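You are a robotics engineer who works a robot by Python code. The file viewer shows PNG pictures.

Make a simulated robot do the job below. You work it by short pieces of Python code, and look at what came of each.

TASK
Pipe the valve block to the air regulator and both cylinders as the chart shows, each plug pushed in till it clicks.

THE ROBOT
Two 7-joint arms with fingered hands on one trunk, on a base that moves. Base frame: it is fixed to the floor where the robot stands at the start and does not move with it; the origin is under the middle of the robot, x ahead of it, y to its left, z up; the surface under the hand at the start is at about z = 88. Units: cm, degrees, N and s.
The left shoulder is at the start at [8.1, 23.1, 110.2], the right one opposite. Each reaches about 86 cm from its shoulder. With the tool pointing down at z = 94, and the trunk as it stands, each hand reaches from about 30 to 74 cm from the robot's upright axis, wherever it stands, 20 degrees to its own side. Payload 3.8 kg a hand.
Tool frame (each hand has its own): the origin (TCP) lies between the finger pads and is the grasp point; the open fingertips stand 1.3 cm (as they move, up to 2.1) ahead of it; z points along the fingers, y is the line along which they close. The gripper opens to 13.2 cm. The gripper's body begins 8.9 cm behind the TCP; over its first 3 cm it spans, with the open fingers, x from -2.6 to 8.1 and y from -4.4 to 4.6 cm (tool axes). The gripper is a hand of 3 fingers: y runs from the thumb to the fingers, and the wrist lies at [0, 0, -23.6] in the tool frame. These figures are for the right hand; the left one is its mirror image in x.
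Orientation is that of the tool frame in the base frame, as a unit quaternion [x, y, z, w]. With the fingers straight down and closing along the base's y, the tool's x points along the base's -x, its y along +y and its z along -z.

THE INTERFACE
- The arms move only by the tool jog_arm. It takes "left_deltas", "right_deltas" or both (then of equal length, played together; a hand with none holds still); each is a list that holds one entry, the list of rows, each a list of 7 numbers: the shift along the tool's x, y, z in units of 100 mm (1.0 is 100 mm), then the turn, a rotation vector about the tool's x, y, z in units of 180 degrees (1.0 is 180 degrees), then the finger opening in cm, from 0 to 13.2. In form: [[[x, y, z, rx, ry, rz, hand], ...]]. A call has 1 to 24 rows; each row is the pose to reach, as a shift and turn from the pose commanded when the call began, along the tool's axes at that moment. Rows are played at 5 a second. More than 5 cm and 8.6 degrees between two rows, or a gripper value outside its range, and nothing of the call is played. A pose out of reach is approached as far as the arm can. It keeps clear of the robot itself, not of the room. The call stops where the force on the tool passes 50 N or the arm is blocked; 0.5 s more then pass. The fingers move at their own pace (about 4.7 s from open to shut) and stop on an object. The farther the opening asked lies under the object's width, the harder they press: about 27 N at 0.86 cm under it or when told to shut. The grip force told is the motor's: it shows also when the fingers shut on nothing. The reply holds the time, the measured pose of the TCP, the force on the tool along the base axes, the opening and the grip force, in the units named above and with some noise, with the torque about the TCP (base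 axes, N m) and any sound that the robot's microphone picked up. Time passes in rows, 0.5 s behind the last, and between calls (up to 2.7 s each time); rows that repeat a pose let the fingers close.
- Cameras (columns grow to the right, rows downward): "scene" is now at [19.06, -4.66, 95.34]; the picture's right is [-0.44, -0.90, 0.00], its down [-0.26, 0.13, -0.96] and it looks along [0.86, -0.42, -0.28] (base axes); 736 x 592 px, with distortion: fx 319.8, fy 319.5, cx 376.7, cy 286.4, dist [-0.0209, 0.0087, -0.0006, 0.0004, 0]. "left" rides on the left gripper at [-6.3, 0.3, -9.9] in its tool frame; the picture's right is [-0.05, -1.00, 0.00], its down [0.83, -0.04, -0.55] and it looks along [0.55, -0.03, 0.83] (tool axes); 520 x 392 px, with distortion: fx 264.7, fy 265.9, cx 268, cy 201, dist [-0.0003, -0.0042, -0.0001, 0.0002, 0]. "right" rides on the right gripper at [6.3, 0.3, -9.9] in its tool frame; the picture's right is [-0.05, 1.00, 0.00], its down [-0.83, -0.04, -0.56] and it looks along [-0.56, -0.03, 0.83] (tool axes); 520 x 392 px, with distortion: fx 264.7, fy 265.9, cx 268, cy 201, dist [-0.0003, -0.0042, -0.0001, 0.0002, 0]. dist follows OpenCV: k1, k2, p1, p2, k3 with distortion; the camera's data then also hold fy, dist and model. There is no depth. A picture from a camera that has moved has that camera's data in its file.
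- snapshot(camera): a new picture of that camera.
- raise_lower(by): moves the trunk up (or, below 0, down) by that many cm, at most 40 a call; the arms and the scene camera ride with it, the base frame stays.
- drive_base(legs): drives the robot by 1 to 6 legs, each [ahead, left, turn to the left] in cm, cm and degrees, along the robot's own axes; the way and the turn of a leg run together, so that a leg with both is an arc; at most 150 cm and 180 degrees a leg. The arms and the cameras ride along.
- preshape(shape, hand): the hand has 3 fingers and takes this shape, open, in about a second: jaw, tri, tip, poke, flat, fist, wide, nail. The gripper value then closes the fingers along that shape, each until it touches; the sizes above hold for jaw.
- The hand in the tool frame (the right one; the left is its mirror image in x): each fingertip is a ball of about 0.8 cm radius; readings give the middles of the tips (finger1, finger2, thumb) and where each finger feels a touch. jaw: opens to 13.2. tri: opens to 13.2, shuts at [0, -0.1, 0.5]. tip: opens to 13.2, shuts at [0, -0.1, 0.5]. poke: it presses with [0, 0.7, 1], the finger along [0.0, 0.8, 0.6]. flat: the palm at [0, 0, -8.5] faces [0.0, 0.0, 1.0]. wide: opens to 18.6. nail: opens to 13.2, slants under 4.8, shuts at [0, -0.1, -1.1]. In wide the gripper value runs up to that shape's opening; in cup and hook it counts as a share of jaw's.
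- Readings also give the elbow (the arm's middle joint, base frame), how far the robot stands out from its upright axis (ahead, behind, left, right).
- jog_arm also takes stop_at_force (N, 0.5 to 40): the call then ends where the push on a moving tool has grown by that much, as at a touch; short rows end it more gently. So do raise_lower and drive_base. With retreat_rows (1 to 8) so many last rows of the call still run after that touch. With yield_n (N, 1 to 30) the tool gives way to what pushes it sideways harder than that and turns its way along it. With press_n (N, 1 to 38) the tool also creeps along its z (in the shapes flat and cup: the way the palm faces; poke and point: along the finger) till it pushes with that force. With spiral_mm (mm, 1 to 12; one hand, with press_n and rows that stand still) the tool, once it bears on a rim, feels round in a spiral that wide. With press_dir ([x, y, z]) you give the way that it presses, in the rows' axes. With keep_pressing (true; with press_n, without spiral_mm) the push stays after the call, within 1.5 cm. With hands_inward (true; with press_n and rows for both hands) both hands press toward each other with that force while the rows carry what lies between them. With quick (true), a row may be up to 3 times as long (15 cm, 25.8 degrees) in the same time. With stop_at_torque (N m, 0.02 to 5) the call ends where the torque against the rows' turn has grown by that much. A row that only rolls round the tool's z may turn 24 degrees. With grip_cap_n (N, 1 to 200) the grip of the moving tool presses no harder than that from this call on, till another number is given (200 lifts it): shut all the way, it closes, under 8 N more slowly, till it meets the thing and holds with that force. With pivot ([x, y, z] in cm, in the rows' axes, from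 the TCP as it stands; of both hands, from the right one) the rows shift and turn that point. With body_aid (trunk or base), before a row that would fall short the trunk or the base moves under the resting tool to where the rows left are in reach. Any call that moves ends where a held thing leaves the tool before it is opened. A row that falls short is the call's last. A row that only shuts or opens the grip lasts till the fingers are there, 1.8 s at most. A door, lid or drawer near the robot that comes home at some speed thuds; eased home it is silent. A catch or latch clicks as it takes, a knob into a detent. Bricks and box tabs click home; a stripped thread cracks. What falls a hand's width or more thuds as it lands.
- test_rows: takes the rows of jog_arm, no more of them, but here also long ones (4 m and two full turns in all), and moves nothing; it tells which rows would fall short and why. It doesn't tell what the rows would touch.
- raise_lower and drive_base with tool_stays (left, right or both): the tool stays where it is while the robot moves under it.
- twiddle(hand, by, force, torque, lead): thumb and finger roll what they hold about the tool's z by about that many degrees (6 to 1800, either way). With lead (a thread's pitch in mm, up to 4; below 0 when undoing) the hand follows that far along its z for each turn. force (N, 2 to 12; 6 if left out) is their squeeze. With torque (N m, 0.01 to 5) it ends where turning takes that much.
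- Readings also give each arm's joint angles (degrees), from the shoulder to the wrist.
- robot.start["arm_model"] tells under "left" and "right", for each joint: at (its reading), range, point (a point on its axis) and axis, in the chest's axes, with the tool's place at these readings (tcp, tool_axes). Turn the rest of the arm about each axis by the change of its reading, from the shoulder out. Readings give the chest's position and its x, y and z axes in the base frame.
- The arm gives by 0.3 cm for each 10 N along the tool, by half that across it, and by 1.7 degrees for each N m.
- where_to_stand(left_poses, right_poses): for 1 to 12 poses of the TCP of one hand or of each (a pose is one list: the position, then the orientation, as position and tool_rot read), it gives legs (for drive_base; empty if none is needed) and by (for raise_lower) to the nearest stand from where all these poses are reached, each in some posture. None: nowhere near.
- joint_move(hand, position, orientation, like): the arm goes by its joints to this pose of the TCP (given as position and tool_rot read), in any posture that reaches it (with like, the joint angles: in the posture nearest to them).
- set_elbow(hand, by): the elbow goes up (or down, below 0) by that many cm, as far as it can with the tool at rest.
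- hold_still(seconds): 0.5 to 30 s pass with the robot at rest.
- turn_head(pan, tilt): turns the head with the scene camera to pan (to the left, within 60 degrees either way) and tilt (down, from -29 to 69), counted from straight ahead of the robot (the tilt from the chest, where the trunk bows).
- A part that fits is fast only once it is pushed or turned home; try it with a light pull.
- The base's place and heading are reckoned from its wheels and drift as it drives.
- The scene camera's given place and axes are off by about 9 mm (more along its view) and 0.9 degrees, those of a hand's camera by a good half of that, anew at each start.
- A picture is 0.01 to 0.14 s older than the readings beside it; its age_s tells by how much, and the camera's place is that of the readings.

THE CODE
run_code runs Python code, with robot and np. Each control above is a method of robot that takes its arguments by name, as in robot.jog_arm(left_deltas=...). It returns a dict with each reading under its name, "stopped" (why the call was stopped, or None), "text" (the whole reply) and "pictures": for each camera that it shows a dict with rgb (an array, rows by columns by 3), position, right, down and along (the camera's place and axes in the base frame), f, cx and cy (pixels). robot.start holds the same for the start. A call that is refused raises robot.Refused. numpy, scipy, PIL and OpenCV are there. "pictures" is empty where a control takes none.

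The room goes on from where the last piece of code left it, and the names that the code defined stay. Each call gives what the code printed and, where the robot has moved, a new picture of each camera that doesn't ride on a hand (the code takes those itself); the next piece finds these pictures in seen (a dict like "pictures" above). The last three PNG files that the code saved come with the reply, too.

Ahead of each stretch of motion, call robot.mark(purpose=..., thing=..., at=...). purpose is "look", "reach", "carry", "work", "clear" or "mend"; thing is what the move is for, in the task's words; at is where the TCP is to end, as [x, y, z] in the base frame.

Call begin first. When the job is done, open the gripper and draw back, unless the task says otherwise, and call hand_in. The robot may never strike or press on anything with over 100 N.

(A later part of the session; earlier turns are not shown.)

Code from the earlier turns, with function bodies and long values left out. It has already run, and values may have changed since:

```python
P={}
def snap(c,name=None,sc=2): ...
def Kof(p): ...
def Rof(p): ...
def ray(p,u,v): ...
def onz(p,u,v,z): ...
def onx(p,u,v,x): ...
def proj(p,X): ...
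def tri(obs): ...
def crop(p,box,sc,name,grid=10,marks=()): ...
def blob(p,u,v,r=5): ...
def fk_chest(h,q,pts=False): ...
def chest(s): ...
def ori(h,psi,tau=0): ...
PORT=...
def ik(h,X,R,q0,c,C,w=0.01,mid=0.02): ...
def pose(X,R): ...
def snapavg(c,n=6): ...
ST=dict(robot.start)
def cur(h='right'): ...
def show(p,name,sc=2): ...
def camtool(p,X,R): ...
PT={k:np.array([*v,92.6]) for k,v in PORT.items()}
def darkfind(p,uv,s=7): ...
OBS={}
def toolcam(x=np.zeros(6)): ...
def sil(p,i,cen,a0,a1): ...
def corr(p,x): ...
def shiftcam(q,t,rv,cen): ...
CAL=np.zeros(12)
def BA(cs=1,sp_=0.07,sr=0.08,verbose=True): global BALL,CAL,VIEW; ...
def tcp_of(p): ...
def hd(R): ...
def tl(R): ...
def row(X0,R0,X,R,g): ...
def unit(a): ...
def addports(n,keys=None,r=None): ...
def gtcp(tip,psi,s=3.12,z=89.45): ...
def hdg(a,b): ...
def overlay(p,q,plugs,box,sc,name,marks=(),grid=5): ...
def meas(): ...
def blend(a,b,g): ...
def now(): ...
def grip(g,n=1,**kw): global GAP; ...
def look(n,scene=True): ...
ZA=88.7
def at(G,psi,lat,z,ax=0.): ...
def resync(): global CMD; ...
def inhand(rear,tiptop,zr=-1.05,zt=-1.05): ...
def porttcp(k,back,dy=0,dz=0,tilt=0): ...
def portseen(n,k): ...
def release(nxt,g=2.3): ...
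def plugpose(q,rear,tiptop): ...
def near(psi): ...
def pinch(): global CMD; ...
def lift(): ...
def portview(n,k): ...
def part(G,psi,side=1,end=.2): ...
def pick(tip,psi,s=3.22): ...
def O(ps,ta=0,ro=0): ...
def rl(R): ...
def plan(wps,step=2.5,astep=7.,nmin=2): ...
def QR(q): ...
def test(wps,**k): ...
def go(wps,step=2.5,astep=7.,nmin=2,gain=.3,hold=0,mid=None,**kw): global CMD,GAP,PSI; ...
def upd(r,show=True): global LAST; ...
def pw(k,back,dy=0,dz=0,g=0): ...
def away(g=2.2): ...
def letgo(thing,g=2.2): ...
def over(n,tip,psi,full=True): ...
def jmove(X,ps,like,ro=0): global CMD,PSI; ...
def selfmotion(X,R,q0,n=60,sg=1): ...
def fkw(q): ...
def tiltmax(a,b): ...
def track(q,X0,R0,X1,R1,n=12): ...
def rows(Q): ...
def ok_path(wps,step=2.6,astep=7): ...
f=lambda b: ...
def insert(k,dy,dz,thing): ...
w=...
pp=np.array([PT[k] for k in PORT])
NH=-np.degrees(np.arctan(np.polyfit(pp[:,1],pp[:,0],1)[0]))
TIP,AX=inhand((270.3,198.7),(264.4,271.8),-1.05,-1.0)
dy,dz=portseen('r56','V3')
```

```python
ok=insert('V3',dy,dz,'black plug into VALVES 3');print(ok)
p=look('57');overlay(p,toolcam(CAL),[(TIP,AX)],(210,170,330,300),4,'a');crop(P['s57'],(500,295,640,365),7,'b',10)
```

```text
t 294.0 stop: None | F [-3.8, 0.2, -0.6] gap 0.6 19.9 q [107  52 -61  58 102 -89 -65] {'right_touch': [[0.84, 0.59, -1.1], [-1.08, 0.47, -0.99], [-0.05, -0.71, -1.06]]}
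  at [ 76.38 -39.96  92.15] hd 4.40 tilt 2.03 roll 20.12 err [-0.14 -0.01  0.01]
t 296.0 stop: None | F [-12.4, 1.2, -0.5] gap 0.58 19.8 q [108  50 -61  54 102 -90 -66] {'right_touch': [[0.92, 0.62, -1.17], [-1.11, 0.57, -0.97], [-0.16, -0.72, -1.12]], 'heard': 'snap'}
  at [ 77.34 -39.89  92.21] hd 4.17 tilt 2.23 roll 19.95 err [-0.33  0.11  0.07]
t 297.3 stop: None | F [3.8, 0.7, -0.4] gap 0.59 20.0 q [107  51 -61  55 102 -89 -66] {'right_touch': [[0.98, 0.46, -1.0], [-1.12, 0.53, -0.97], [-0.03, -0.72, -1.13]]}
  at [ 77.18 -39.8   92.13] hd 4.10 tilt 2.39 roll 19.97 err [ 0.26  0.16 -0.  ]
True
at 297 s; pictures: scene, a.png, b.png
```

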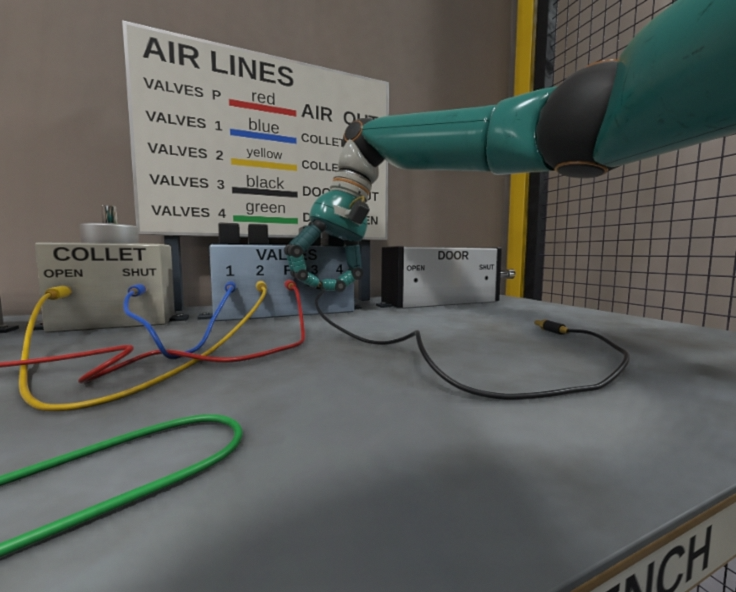

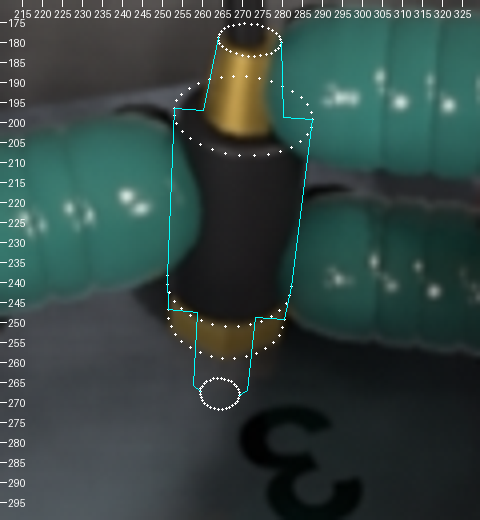

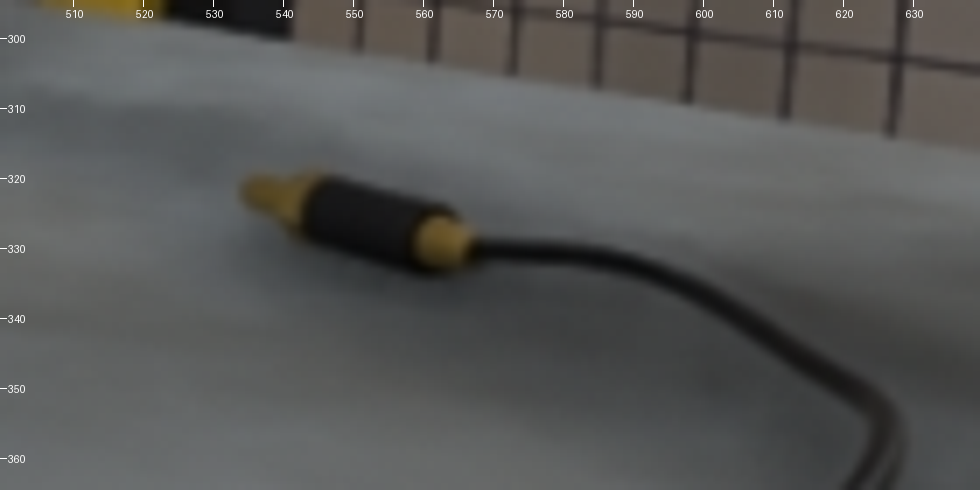

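```python
qs=corr(P['s57'],CAL);r_=onz(qs,561,328.5,ZA);t_=onz(qs,535,321.5,ZA);psi=hdg(t_,r_);print(r_,t_,psi,np.linalg.norm(t_-r_))
tip=(t_+r_+4.1*unit(psi))/2;G=tip-3.22*unit(psi)
w=away()+[(at(G,psi,2,95.5,2),psi,0,2.5,2),(at(G,psi,0,90.8),psi,0,2.5)]
ROLL=-25
if ok_path(w+[(at(G,psi,0,87.6),psi,0,2.5),pw('DS',3),pw('DS',-1.8)]):
    letgo('black plug in VALVES 3')
    robot.mark(purpose='reach',thing='second black plug',at=at(G,psi,0,87.6).tolist())
    go(w,step=2.4,astep=7.5);q=over('58',tip,psi,False)
```

```text
[ 54.77 -64.4   88.7 ] [ 58.91 -65.02  88.7 ] -8.561314401806294 4.188730312434249
30 rows every row is in reach
t 298.3 stop: None | F [-0.1, -0.5, 0.2] gap 2.13 0.1 q [107  52 -61  56 102 -89 -65] {'right_mean force': [1.89, 0.08, -0.38]}
  tips [[1.2, 1.87, -1.07], [-1.14, 1.94, -1.12], [-0.02, -2.04, -1.12]]
t 302.2 stop: None | F [0.8, -0.6, 0.5] gap 2.38 0.2 q [ 91 103 -63 109 103 -86 -51] {}
  at [ 55.62 -64.39  90.88] hd -8.49 tilt -0.23 roll 0.09 err [-0.06  0.14  0.08]
at 302 s; pictures: scene, b.png
```

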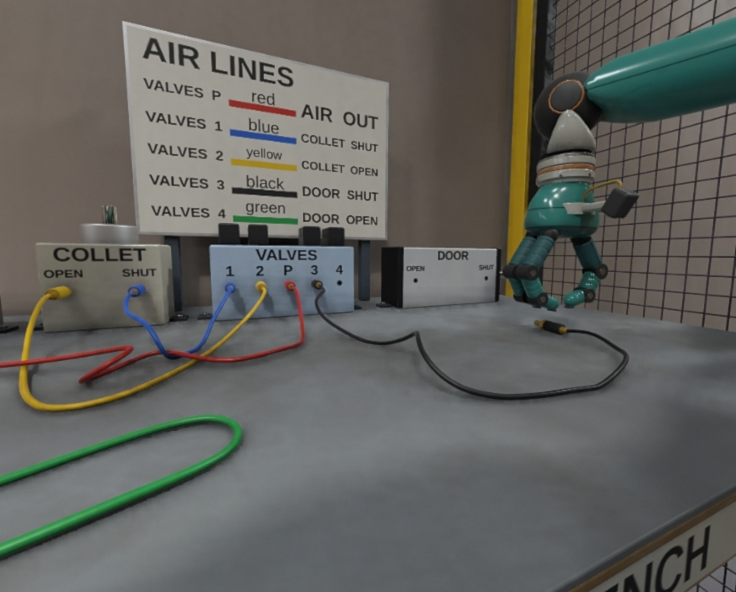

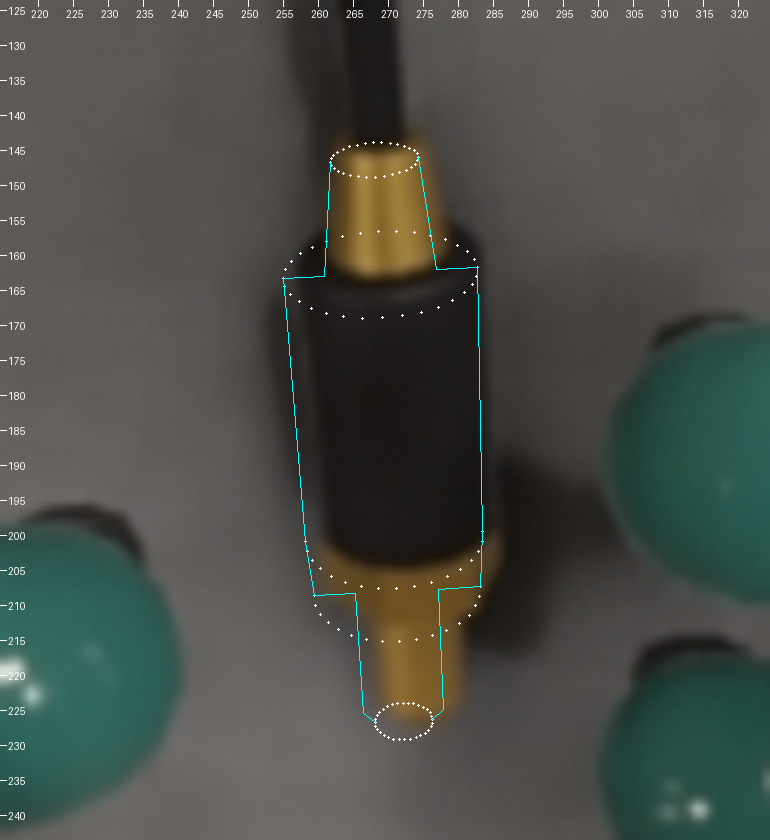

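```python
tip,psi=plugpose(q,(269.6,160),(275,227))
if pick(tip,psi):
    robot.mark(purpose='carry',thing='black plug to DOOR SHUT',at=pw('DS',1)[0].tolist())
    lift()
p=look('59',False);overlay(p,toolcam(CAL),[(TIP,AX)],(220,165,320,285),6,'a')
c,C=chest(ST)
for ROLL in(-12,-15,-18):
    f=pw('DS',-1.8);print(ROLL,ik('right',f[0],O(f[1],f[2],f[4]),[110,60,-75,40,90,-95,-80],c,C,w=.001,mid=.001));ok_path([pw('DS',3),f])
print('top',onx(corr(P['s57'],CAL),470,248,78.1))
```

```text
len 4.08 psi -6.9 tip [ 58.75 -64.83  88.7 ]
t 304.0 stop: None | F [0.7, 0.3, 3.0] gap 2.45 0.2 q [ 88 102 -64 110 101 -82 -52] {'right_touch': [[1.09, 1.68, -0.32], [-1.25, 1.73, -0.28], [-0.01, -2.1, -0.35]]}
  at [ 55.52 -64.27  87.67] hd -7.00 tilt -0.08 roll 0.16 err [-0.04  0.07  0.07]
t 305.4 stop: None | F [0.3, 0.1, 2.3] gap 1.0 5.5 q [ 88 102 -64 110 101 -82 -52] {'right_mean force': [0.41, 0.05, 2.0], 'right_touch': [[0.82, 0.86, -0.62], [-1.05, 0.78, -0.74], [-0.13, -0.74, -1.22]]}
  tips [[1.16, 1.18, -1.14], [-1.2, 1.18, -1.1], [0.06, -1.46, -1.31]]
t 306.3 stop: None | F [0.2, -0.4, -0.9] gap 0.82 3.1 q [ 88 102 -63 110 102 -83 -52] {'right_touch': [[0.71, 0.58, -1.01], [-1.08, 0.47, -1.05], [-0.1, -0.8, -1.19]]}
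  at [ 55.68 -64.29  88.58] hd -7.05 tilt -0.14 roll 0.18 err [0.13 0.03 0.04]
t 307.8 stop: None | F [-0.6, 0.3, 0.2] gap 0.59 16.7 q [ 89 103 -62 109 102 -85 -52] {'right_touch': [[1.0, 0.46, -1.03], [-1.17, 0.42, -0.96], [-0.15, -0.66, -1.11]]}
  at [ 55.75 -64.32  89.83] hd -6.98 tilt -0.16 roll 0.19 err [ 0.16 -0.01  0.08]
-12 (array([ 112.3,   57.5,  -79.1,   21.2,   84.1,  -92.7, -106.3]), 0.0, 0.0)
11 rows every row is in reach
-15 (array([ 112.2,   59.6,  -80.8,   27.6,   83.1,  -92.2, -102.1]), 0.0, 0.0)
11 rows every row is in reach
-18 (array([112.2,  60.6, -82.1,  32. ,  81.4, -92. , -98.8]), 0.0, 0.0)
11 rows every row is in reach
top [ 78.1  -70.29  98.76]
at 308 s; pictures: scene, a.png
```

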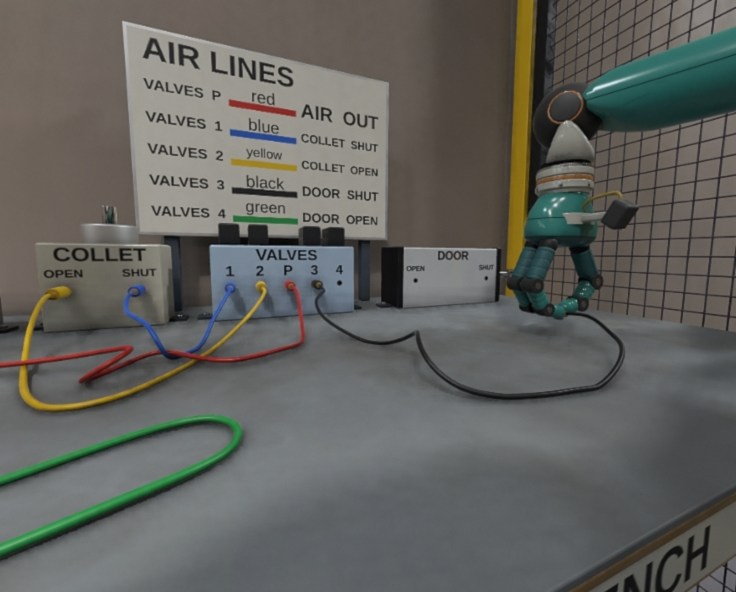

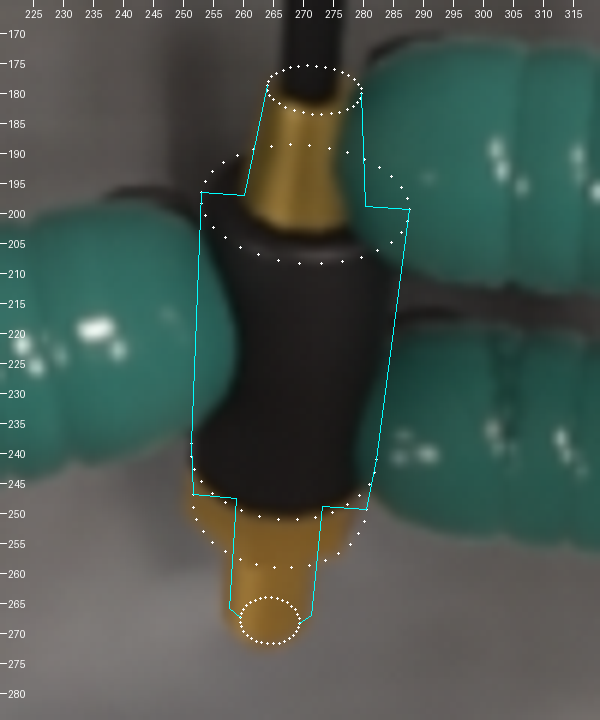

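```python
TIP,AX=inhand((270,198.7),(263.2,272.5),-1.05,-1.02);ROLL=-14
w=[pw('DS',4,1,.6),pw('DS',.9,-.05)]
if ok_path(w+[pw('DS',-1.8)]):go(w,step=1.8,astep=5)
dy,dz=portview('60','DS')
```

```text
tip [-3.25 -0.55 -1.02] rear [ 0.81 -0.03 -1.05] len 4.10 yaw -7.2
11 rows every row is in reach
t 310.9 stop: None | F [-0.2, -0.6, -0.3] gap 0.53 19.7 q [104  69 -65  48  75 -98 -94] {'right_touch': [[0.95, 0.47, -0.94], [-1.13, 0.49, -0.96], [-0.07, -0.7, -1.12]]}
  at [ 73.69 -74.66  92.06] hd 5.12 tilt -1.72 roll -13.93 err [-0.13 -0.01  0.1 ]
port px [267.13 280.93] pred [263.32 281.12] dy 0.18 dz -0.09
at 311 s; pictures: scene, a.png
```

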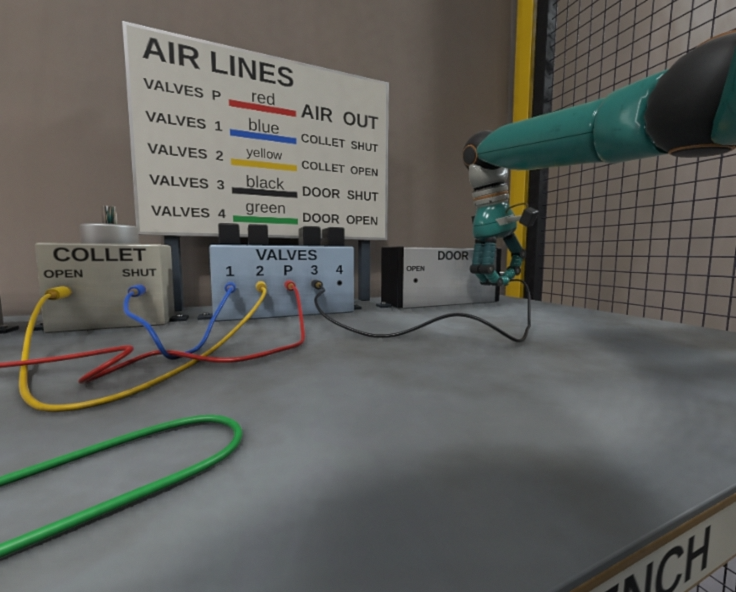

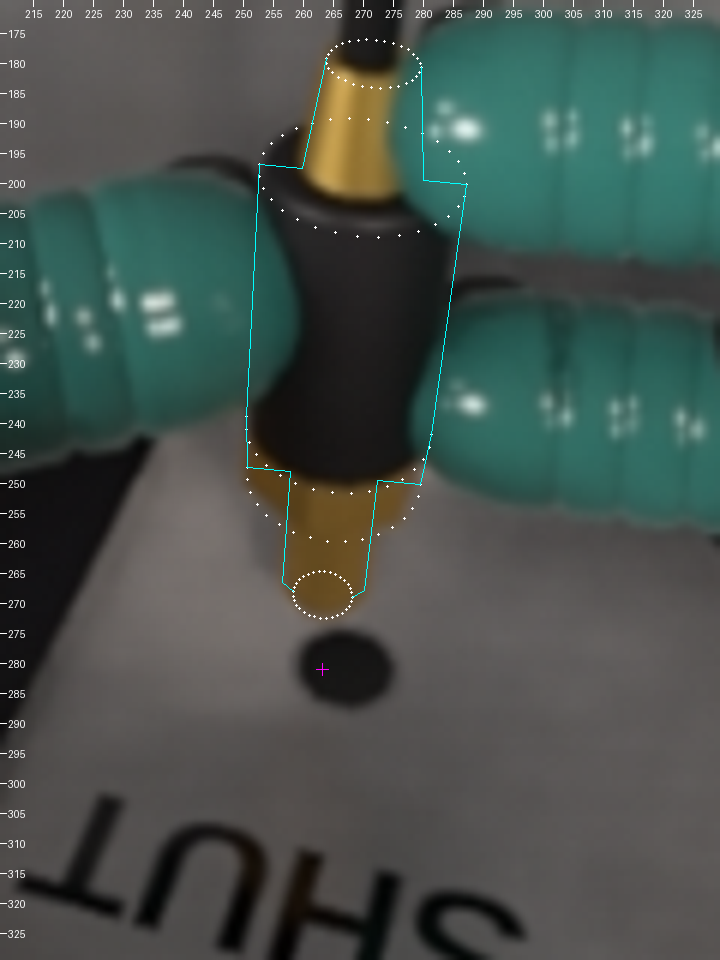

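```python
ok=insert('DS',dy,dz+.03,'black plug into DOOR SHUT');print(ok)
p=look('61');overlay(p,toolcam(CAL),[(TIP,AX)],(210,170,330,300),4,'a')
pl_=snapavg('left',2);show(pl_,'b')
```

```text
t 312.8 stop: None | F [-5.3, 1.5, -0.3] gap 0.53 20.1 q [106  64 -65  39  74 -97 -98] {'right_touch': [[0.95, 0.48, -0.88], [-1.1, 0.5, -1.04], [-0.02, -0.71, -1.01]]}
  at [ 75.12 -74.51  91.99] hd 5.12 tilt -1.74 roll -13.99 err [-0.22 -0.04  0.1 ]
t 315.3 stop: stopped in row 8 (right hand): the force on the tool changed by as much as was asked; the commanded pose now lies on the row's line, as far along as the tool got | F [-8.1, 3.0, 1.0] gap 0.48 19.8 q [ 108   61  -66   32   72  -96 -102] {'right_touch': [[0.83, 0.6, -0.97], [-1.1, 0.46, -1.01], [-0.17, -0.69, -1.09]], 'heard': 'snap'}
  at [ 76.02 -74.5   92.06] hd 5.13 tilt -1.89 roll -14.18 err [-0.46  0.    0.16]
t 316.2 stop: None | F [1.1, -1.0, 3.2] gap 0.49 20.2 q [ 107   62  -65   34   73  -96 -100] {'right_touch': [[1.02, 0.53, -0.93], [-1.13, 0.51, -1.04], [-0.17, -0.79, -1.1]]}
  at [ 75.91 -74.41  91.93] hd 5.14 tilt -1.49 roll -13.88 err [0.18 0.08 0.04]
True
at 316 s; pictures: scene, a.png, b.png
```

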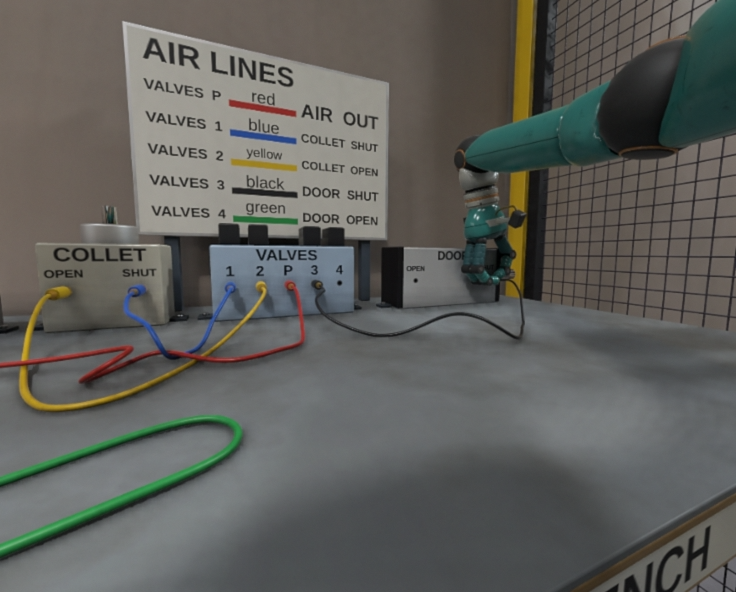

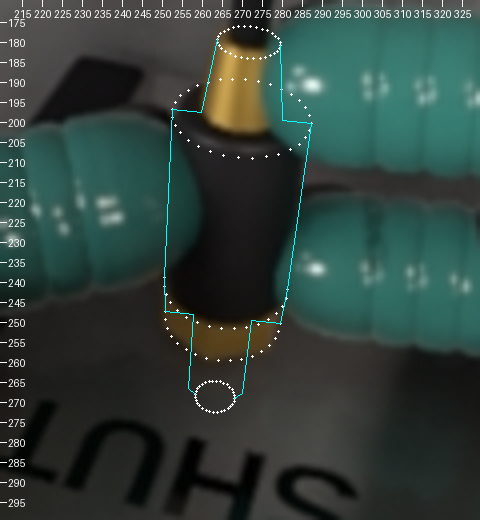

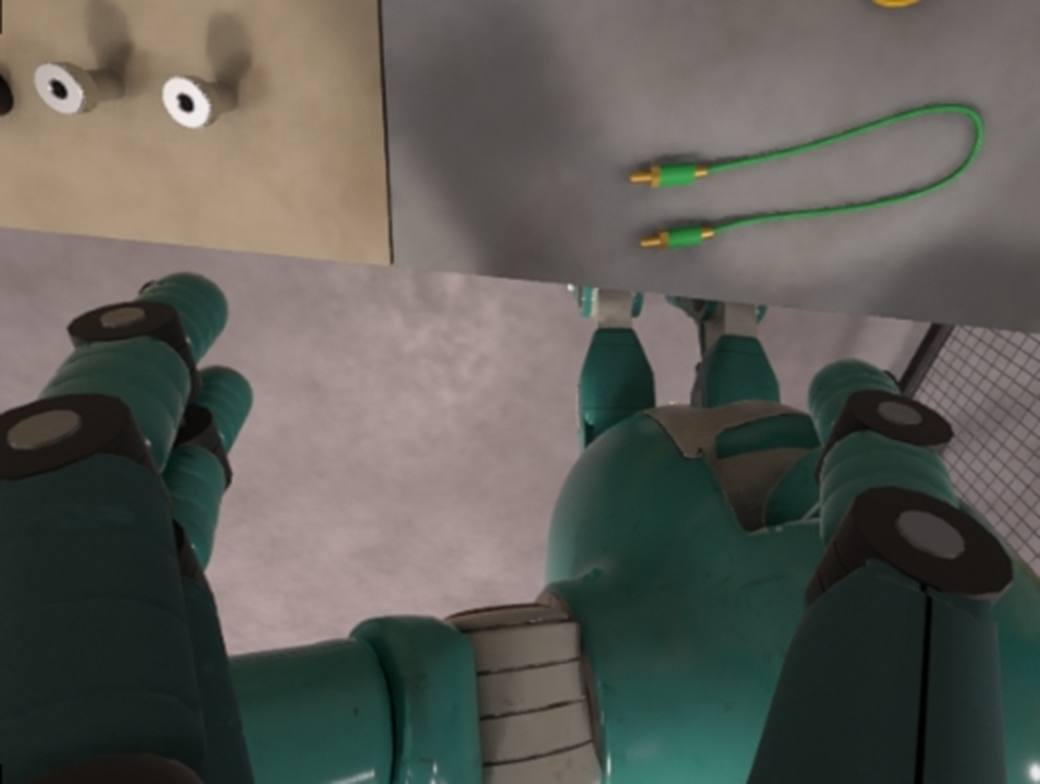

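```python
go([pw('DS',-.75,dy,dz+.1)],step=.2,gain=0,hold=1)
for a,b in(((315,89.5),(353.5,85.5)),((320.5,122),(356.5,116))):
    A=onz(pl_,*a,ZA);B=onz(pl_,*b,ZA);print(A,B,hdg(A,B))
qs=corr(P['s54'],CAL)
for a,b in(((378,439),(449,412)),((458,487),(523,443))):
    A=onz(qs,*a,ZA);B=onz(qs,*b,ZA);print('scene',A,B,hdg(A,B))
XL,RL=cur('left');print(XL,ST['left_joint angles'])
for d in([-3,12,-5],[-4,15,-7],[0,12,-6]):
    print(d,robot.test_rows(left_deltas=[[row(XL,RL,XL+np.array(d)*t,RL,13.2) for t in np.linspace(.125,1,8)]])['text'].split('\n')[0])
```

```text
t 317.1 stop: None | F [8.2, -2.2, 3.2] gap 0.48 20.0 q [ 107   63  -65   36   73  -96 -100] {'right_touch': [[1.13, 0.54, -0.9], [-1.1, 0.4, -1.07], [-0.13, -0.68, -1.06]]}
  at [ 75.86 -74.4   92.03] hd 5.16 tilt -1.35 roll -13.82 err [0.38 0.07 0.07]
[44.51 -6.35 88.7 ] [ 45.29 -11.31  88.7 ] 98.92312223055092
[40.3  -7.79 88.7 ] [ 41.42 -12.66  88.7 ] 102.92854435550696
scene [44.24 -6.28 88.7 ] [ 44.94 -11.04  88.7 ] 98.41511542882768
scene [40.05 -7.68 88.7 ] [ 41.03 -12.33  88.7 ] 101.88084778790568
[ 45.02  -0.18 116.  ] [145.1, 85.5, -67.3, 112.6, -46.5, 114.8, -18.7]
[-3, 12, -5] left hand would fall short: row 8 (row 8: joint 1, 6 at its end (1 is at the shoulder); short by 0.8 cm and 0.0 degrees; another posture of the arm reaches the last pose; with body_aid the robot looks for a place from which the rows are in reach)
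[-4, 15, -7] every row is in reach
[0, 12, -6] every row is in reach
at 317 s; pictures: scene
```

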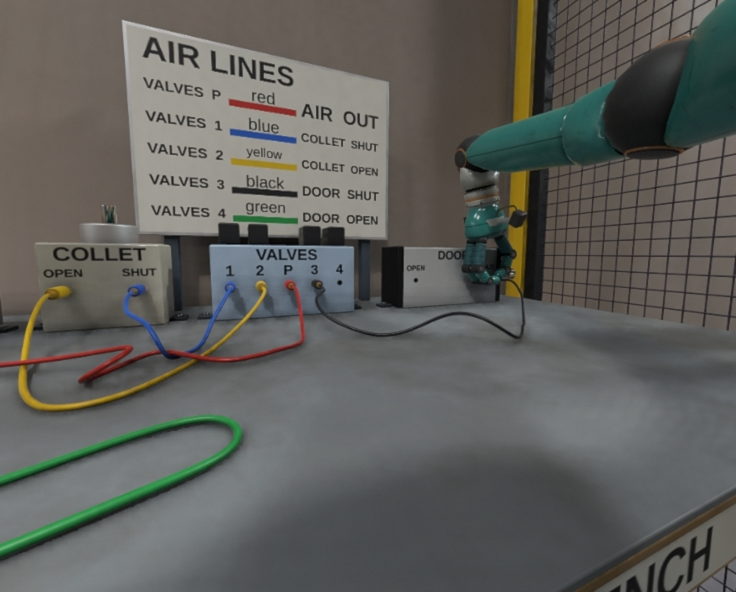

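```python
psi=102.;tip=np.array([40.2,-7.8,ZA]);G=tip-3.22*unit(psi)
letgo('black plug in DOOR SHUT')
w=away()+[([60,-48,98],40,0,5),([48,-25,97],82,0,7.5),(at(G,psi,3.1,92.3),psi,0,8.5)]
Q=plan(w,3.0,7.5);d=np.array([-4,15,-7.]);ts=(1-np.cos(np.linspace(0,np.pi,len(Q)+1)[1:]))/2
Qt=plan(w+[(at(G,psi,3.1,89.5),psi,0,8.5),(at(G,psi,0,87.6),psi,0,8.5)],3,7.5);i=np.linspace(0,len(Qt)-1,24).round().astype(int)
t=robot.test_rows(right_deltas=rows(Qt[i]),left_deltas=[[row(XL,RL,XL+d*min(1,j/16),RL,13.2) for j in i]])['text'];print(len(Q),t)
if t.startswith('every row'):
    robot.mark(purpose='reach',thing='green hose plug',at=at(G,psi,0,87.6).tolist())
    A,B=np.array_split(Q,2);ts=(1-np.cos(np.linspace(0,np.pi,len(A)+1)[1:]))/2
    r=upd(robot.jog_arm(right_deltas=rows(A),left_deltas=[[row(XL,RL,XL+d*t,RL,13.2) for t in ts]]));CMD=(A[-1][:3],QR(A[-1]));PSI=A[-1][3];GAP=A[-1][5]
    if not r['stopped']:
        r=upd(robot.jog_arm(right_deltas=rows(B)));CMD=(B[-1][:3],QR(B[-1]));PSI=psi;GAP=8.5
    CMD=blend(CMD,meas(),1 if r['stopped'] else .5);print(CMD[0],B[-1][:3],r['left_position'])
    q=over('62',tip,psi)
```

```text
t 319.1 stop: None | F [0.6, -1.0, -0.2] gap 2.23 0.1 q [ 107   62  -65   35   73  -96 -100] {'right_mean force': [-0.22, -0.48, -0.16]}
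  tips [[1.19, 1.83, -1.13], [-1.21, 1.9, -1.09], [-0.04, -2.16, -1.05]]
27 every row is in reach
left fingertips at the last pose, as now bent (base frame): [[42.2, 22.3, 108.5], [39.8, 22.2, 108.5], [41.1, 7.3, 108.6]]
right fingertips at the last pose, as now bent (base frame): [[39.5, -12.4, 88.6], [39.0, -10.1, 88.6], [43.2, -10.4, 88.6]]
t 322.7 stop: None | F [-0.1, 0.9, -0.5] gap 5.53 0.0 q [ 108   70  -56  111  103 -104  -72] {"left joints allow a turn about the tool's z of": [120.0, -220.0]}
t 325.7 stop: None | F [0.7, -0.4, -0.5] gap 8.35 0.1 q [122  17 -67 110  97 -96 -71] {}
[ 37.96 -11.53  92.27] [ 37.84 -11.59  92.3 ] [41.01, 15.06, 109.02]
at 326 s; pictures: scene, a.png, b.png
```

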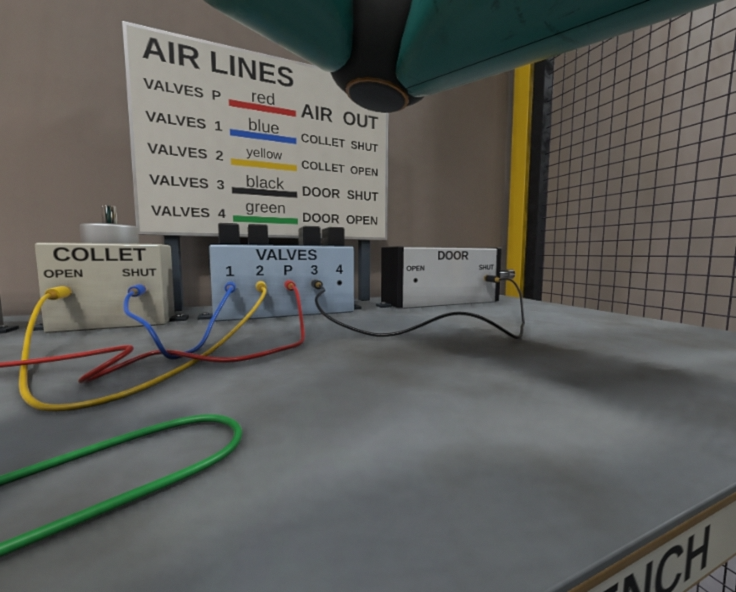

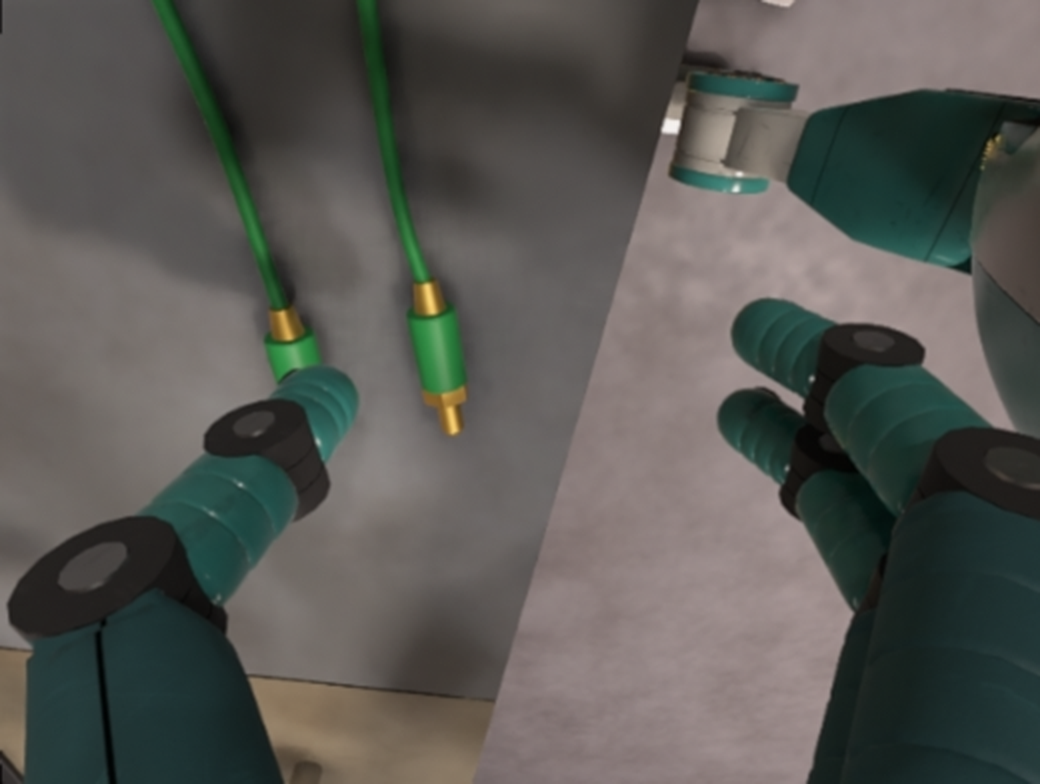

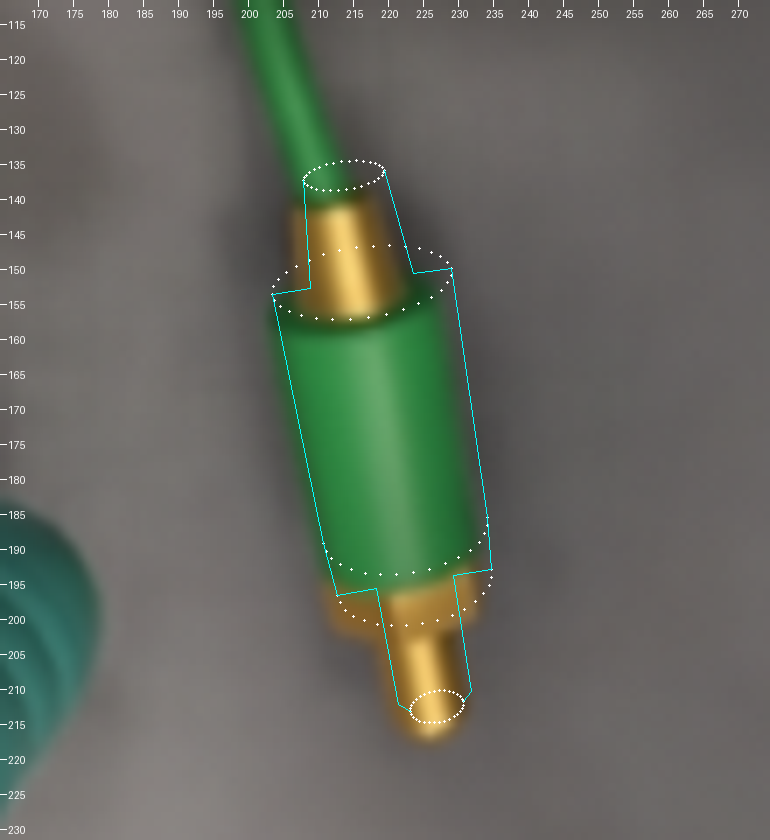

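```python
tip,psi=plugpose(q,(214.5,154.8),(226,217.5));G=tip-3.22*unit(psi)
d=onz(q,145,167,ZA)-G;print('twin ahead %.2f left %.2f'%(d@unit(psi),d@unit(psi+90)))
go([(at(G,psi,3.1,90.4),psi,0,8.5),(at(G,psi,3.0,89.62),psi,0,8.5),(at(G,psi,.2,89.62),psi,0,8.5)],step=.7,stop_at_force=6)
if not LAST['stopped']:
    go([(at(G,psi,.15,89.4),psi,0,4.6),(at(G,psi,.1,88.5),psi,0,2.4)],step=.7,stop_at_force=6)
p=look('63',False);overlay(p,corr(p,CAL),[(tip,unit(psi))],(70,130,370,300),4,'a',grid=10)
```

```text
len 4.14 psi 103.0 tip [40.22 -7.6  88.7 ]
twin ahead -0.44 left -4.05
t 328.5 stop: None | F [0.1, 1.2, -0.7] gap 8.35 0.1 q [119  17 -70 106  93 -94 -78] {}
  at [ 40.73 -10.73  89.52] hd 102.89 tilt 0.03 roll -0.28 err [-0.02  0.05 -0.1 ]
t 334.7 stop: None | F [0.6, -0.3, -0.6] gap 2.69 7.1 q [118  17 -70 106  92 -94 -78] {}
  at [ 40.95 -10.72  88.39] hd 102.92 tilt 0.07 roll -0.33 err [ 0.11  0.04 -0.11]
at 335 s; pictures: scene, a.png
```

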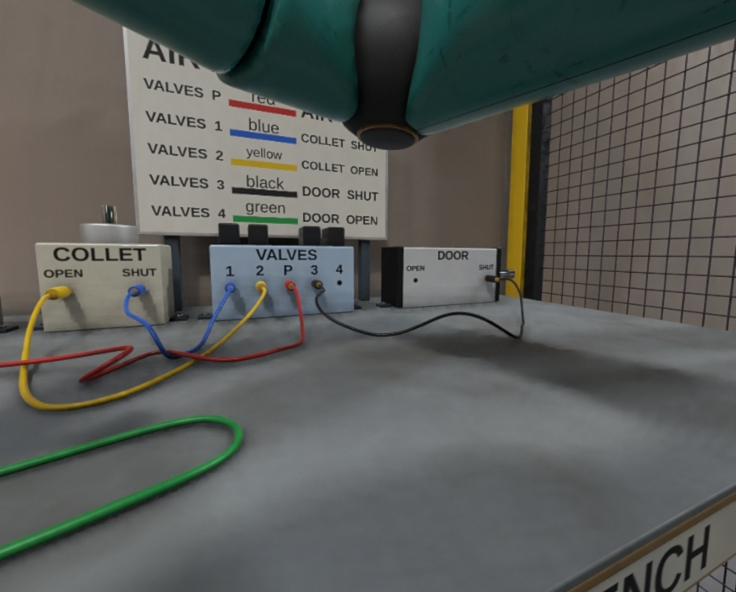

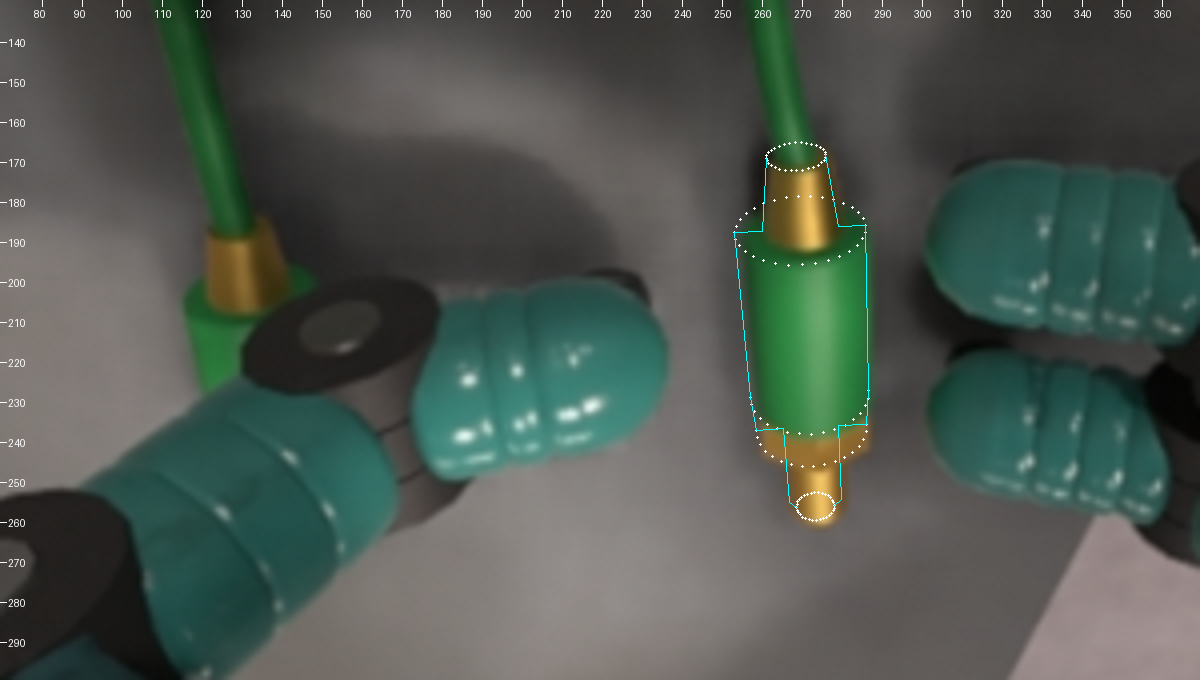

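```python
ROLL=0
if pick(tip+.05*unit(psi),psi):
    robot.mark(purpose='carry',thing='green plug to DOOR OPEN',at=pw('DO',1)[0].tolist())
    lift()
p=look('64',False);overlay(p,toolcam(CAL),[(TIP,AX)],(220,165,320,285),6,'a');show(p,'b',1)
```

```text
t 335.6 stop: None | F [0.1, -0.3, 3.5] gap 2.36 0.1 q [118  16 -71 106  92 -93 -78] {'right_touch': [[1.12, 1.55, -0.29], None, [0.11, -2.14, -0.31]]}
  at [ 40.78 -10.91  87.77] hd 102.81 tilt -0.01 roll 0.43 err [-0.05 -0.2   0.17]
t 337.6 stop: None | F [0.7, -0.7, 2.5] gap 1.01 5.1 q [118  16 -71 106  92 -93 -78] {'right_mean force': [0.52, -0.47, 3.88], 'right_touch': [[0.83, 0.67, -1.05], [-1.19, 0.69, -0.78], [-0.1, -0.94, -0.84]]}
  tips [[1.21, 1.16, -1.11], [-1.21, 1.23, -1.1], [0.0, -1.49, -1.27]]
t 338.5 stop: None | F [0.6, -0.2, 0.5] gap 0.88 3.5 q [118  17 -70 106  93 -94 -78] {'right_touch': [[0.73, 0.58, -0.95], [-1.31, 0.44, -0.99], [0.0, -0.82, -1.05]]}
  at [ 40.91 -10.88  88.57] hd 102.86 tilt 0.00 roll 0.46 err [ 0.1  -0.11 -0.1 ]
t 339.8 stop: None | F [0.3, -0.3, -0.9] gap 0.74 14.4 q [119  17 -69 106  94 -95 -78] {'right_touch': [[0.78, 0.67, -1.05], [-1.09, 0.42, -1.11], [-0.05, -0.8, -1.11]]}
  at [ 40.73 -10.76  89.76] hd 103.13 tilt 0.14 roll 0.02 err [-0.12  0.05 -0.09]
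at 340 s; pictures: scene, a.png, b.png
```

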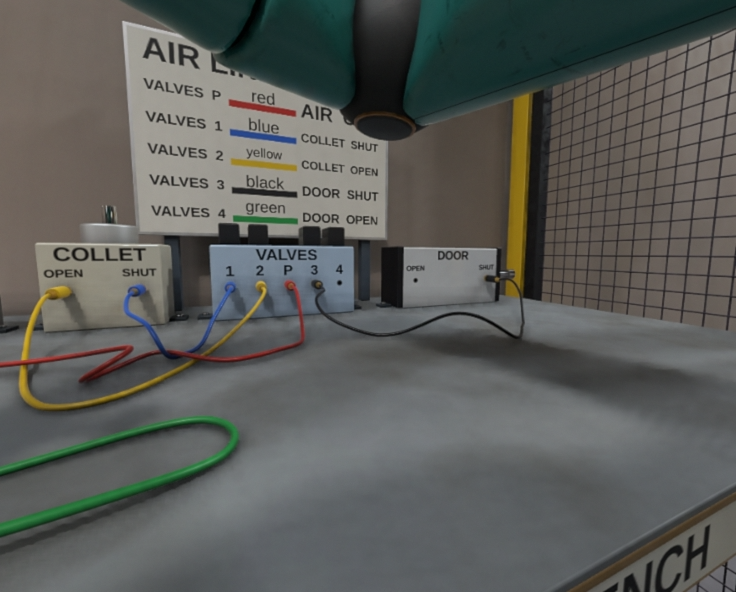

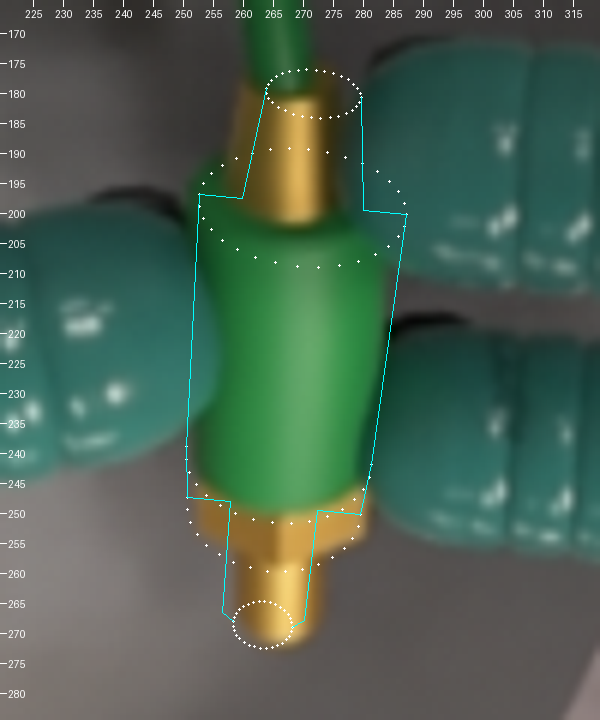

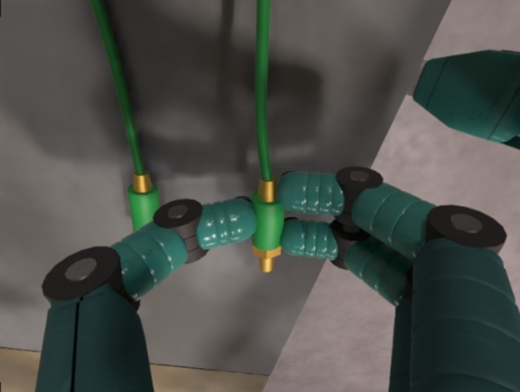

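```python
TIP,AX=inhand((267.8,197.2),(264.8,272))
w=[([45,-17,103],85,0,0),([50,-32,109],50,0,0),([55,-49,103],10,0,0),([62,-59,96.5],-10,0,0),pw('DO',3.5,0,.7),pw('DO',.9,.08)]
if ok_path(w+[pw('DO',-1.8)]):go(w,step=2.0,astep=6)
```

```text
tip [-3.18 -0.46 -1.05] rear [ 0.89 -0.11 -1.05] len 4.09 yaw -4.9
33 rows every row is in reach
t 344.3 stop: None | F [-0.2, 0.6, -0.3] gap 0.73 14.3 q [ 133   72  -68  112  120 -104  -50] {'right_touch': [[0.78, 0.63, -1.19], [-1.17, 0.48, -1.1], [-0.16, -0.77, -1.13]]}
t 348.8 stop: None | F [0.2, -0.1, 0.0] gap 0.75 14.1 q [114  66 -81  60 100 -91 -74] {'right_touch': [[0.88, 0.58, -1.15], [-1.11, 0.37, -1.1], [-0.11, -0.79, -1.12]]}
  at [ 74.68 -57.98  91.76] hd 2.97 tilt 0.29 roll -0.10 err [ 0.23  0.13 -0.19]
at 349 s; pictures: scene
```

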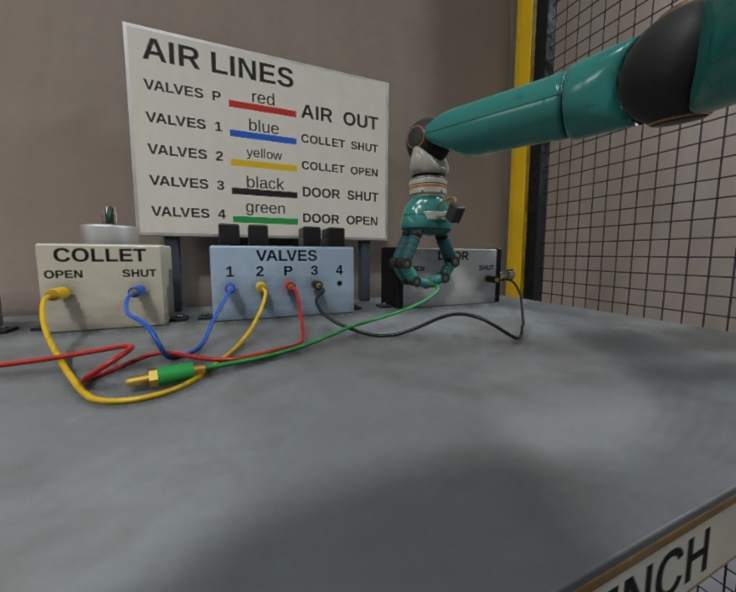

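```python
dy,dz=portview('65','DO')
```

```text
port px [263.06 277.66] pred [261.31 280.23] dy 0.06 dz -0.12
at 349 s; pictures: a.png
```

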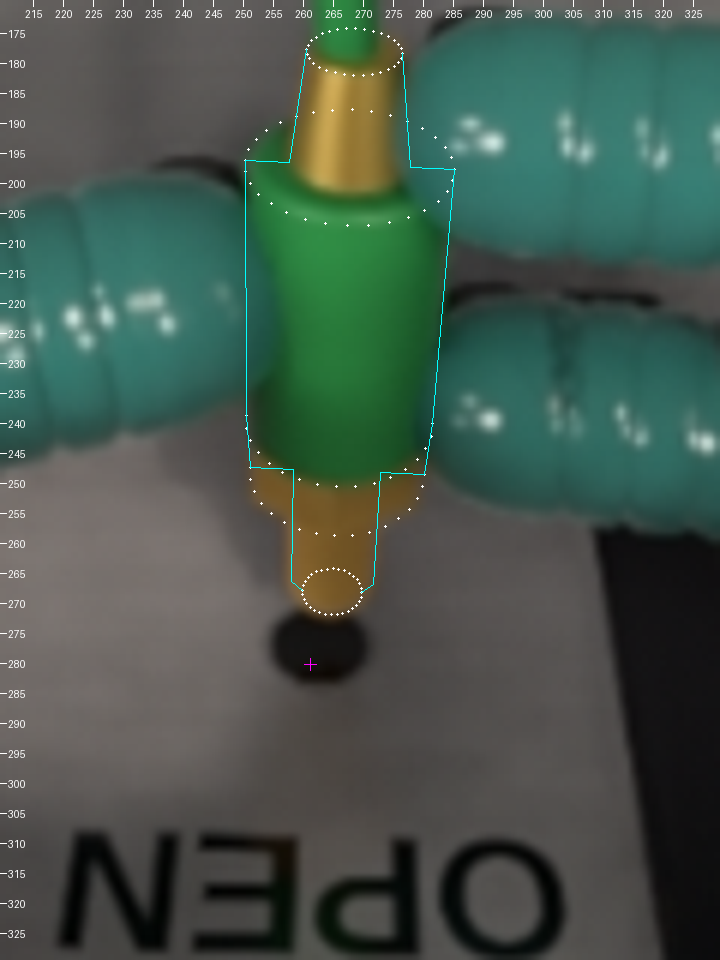

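```python
PT['DO']=PT['DO']+[-.17,0,0]
ok=insert('DO',dy-.02,-.04,'green plug into DOOR OPEN');print(ok)
p=look('66');overlay(p,toolcam(CAL),[(TIP,AX)],(210,170,330,300),4,'a');crop(P['s66'],(60,320,320,420),5,'b',10)
```

```text
t 351.0 stop: None | F [-4.7, 0.5, 0.4] gap 0.69 19.9 q [114  63 -81  54 100 -92 -76] {'right_touch': [[0.73, 0.67, -1.16], [-1.09, 0.51, -1.13], [-0.05, -0.78, -1.08]]}
  at [ 75.82 -58.12  91.98] hd 2.98 tilt -0.17 roll 0.01 err [0.04 0.08 0.07]
t 353.1 stop: None | F [-11.0, 1.4, 0.8] gap 0.69 20.5 q [114  60 -81  49  99 -93 -79] {'right_touch': [[0.8, 0.71, -1.09], [-1.11, 0.47, -1.04], [-0.08, -0.63, -1.04]], 'heard': 'snap'}
  at [ 76.65 -58.13  91.94] hd 3.11 tilt -0.15 roll -0.03 err [-0.28  0.11  0.02]
t 354.7 stop: None | F [5.5, -0.5, -0.4] gap 0.6 20.1 q [114  62 -81  51  99 -93 -78] {'right_touch': [[0.83, 0.5, -1.02], [-1.11, 0.48, -1.09], [-0.14, -0.74, -1.06]]}
  at [ 76.57 -58.11  91.98] hd 3.11 tilt 0.02 roll 0.02 err [0.39 0.11 0.07]
True
at 355 s; pictures: scene, a.png, b.png
```

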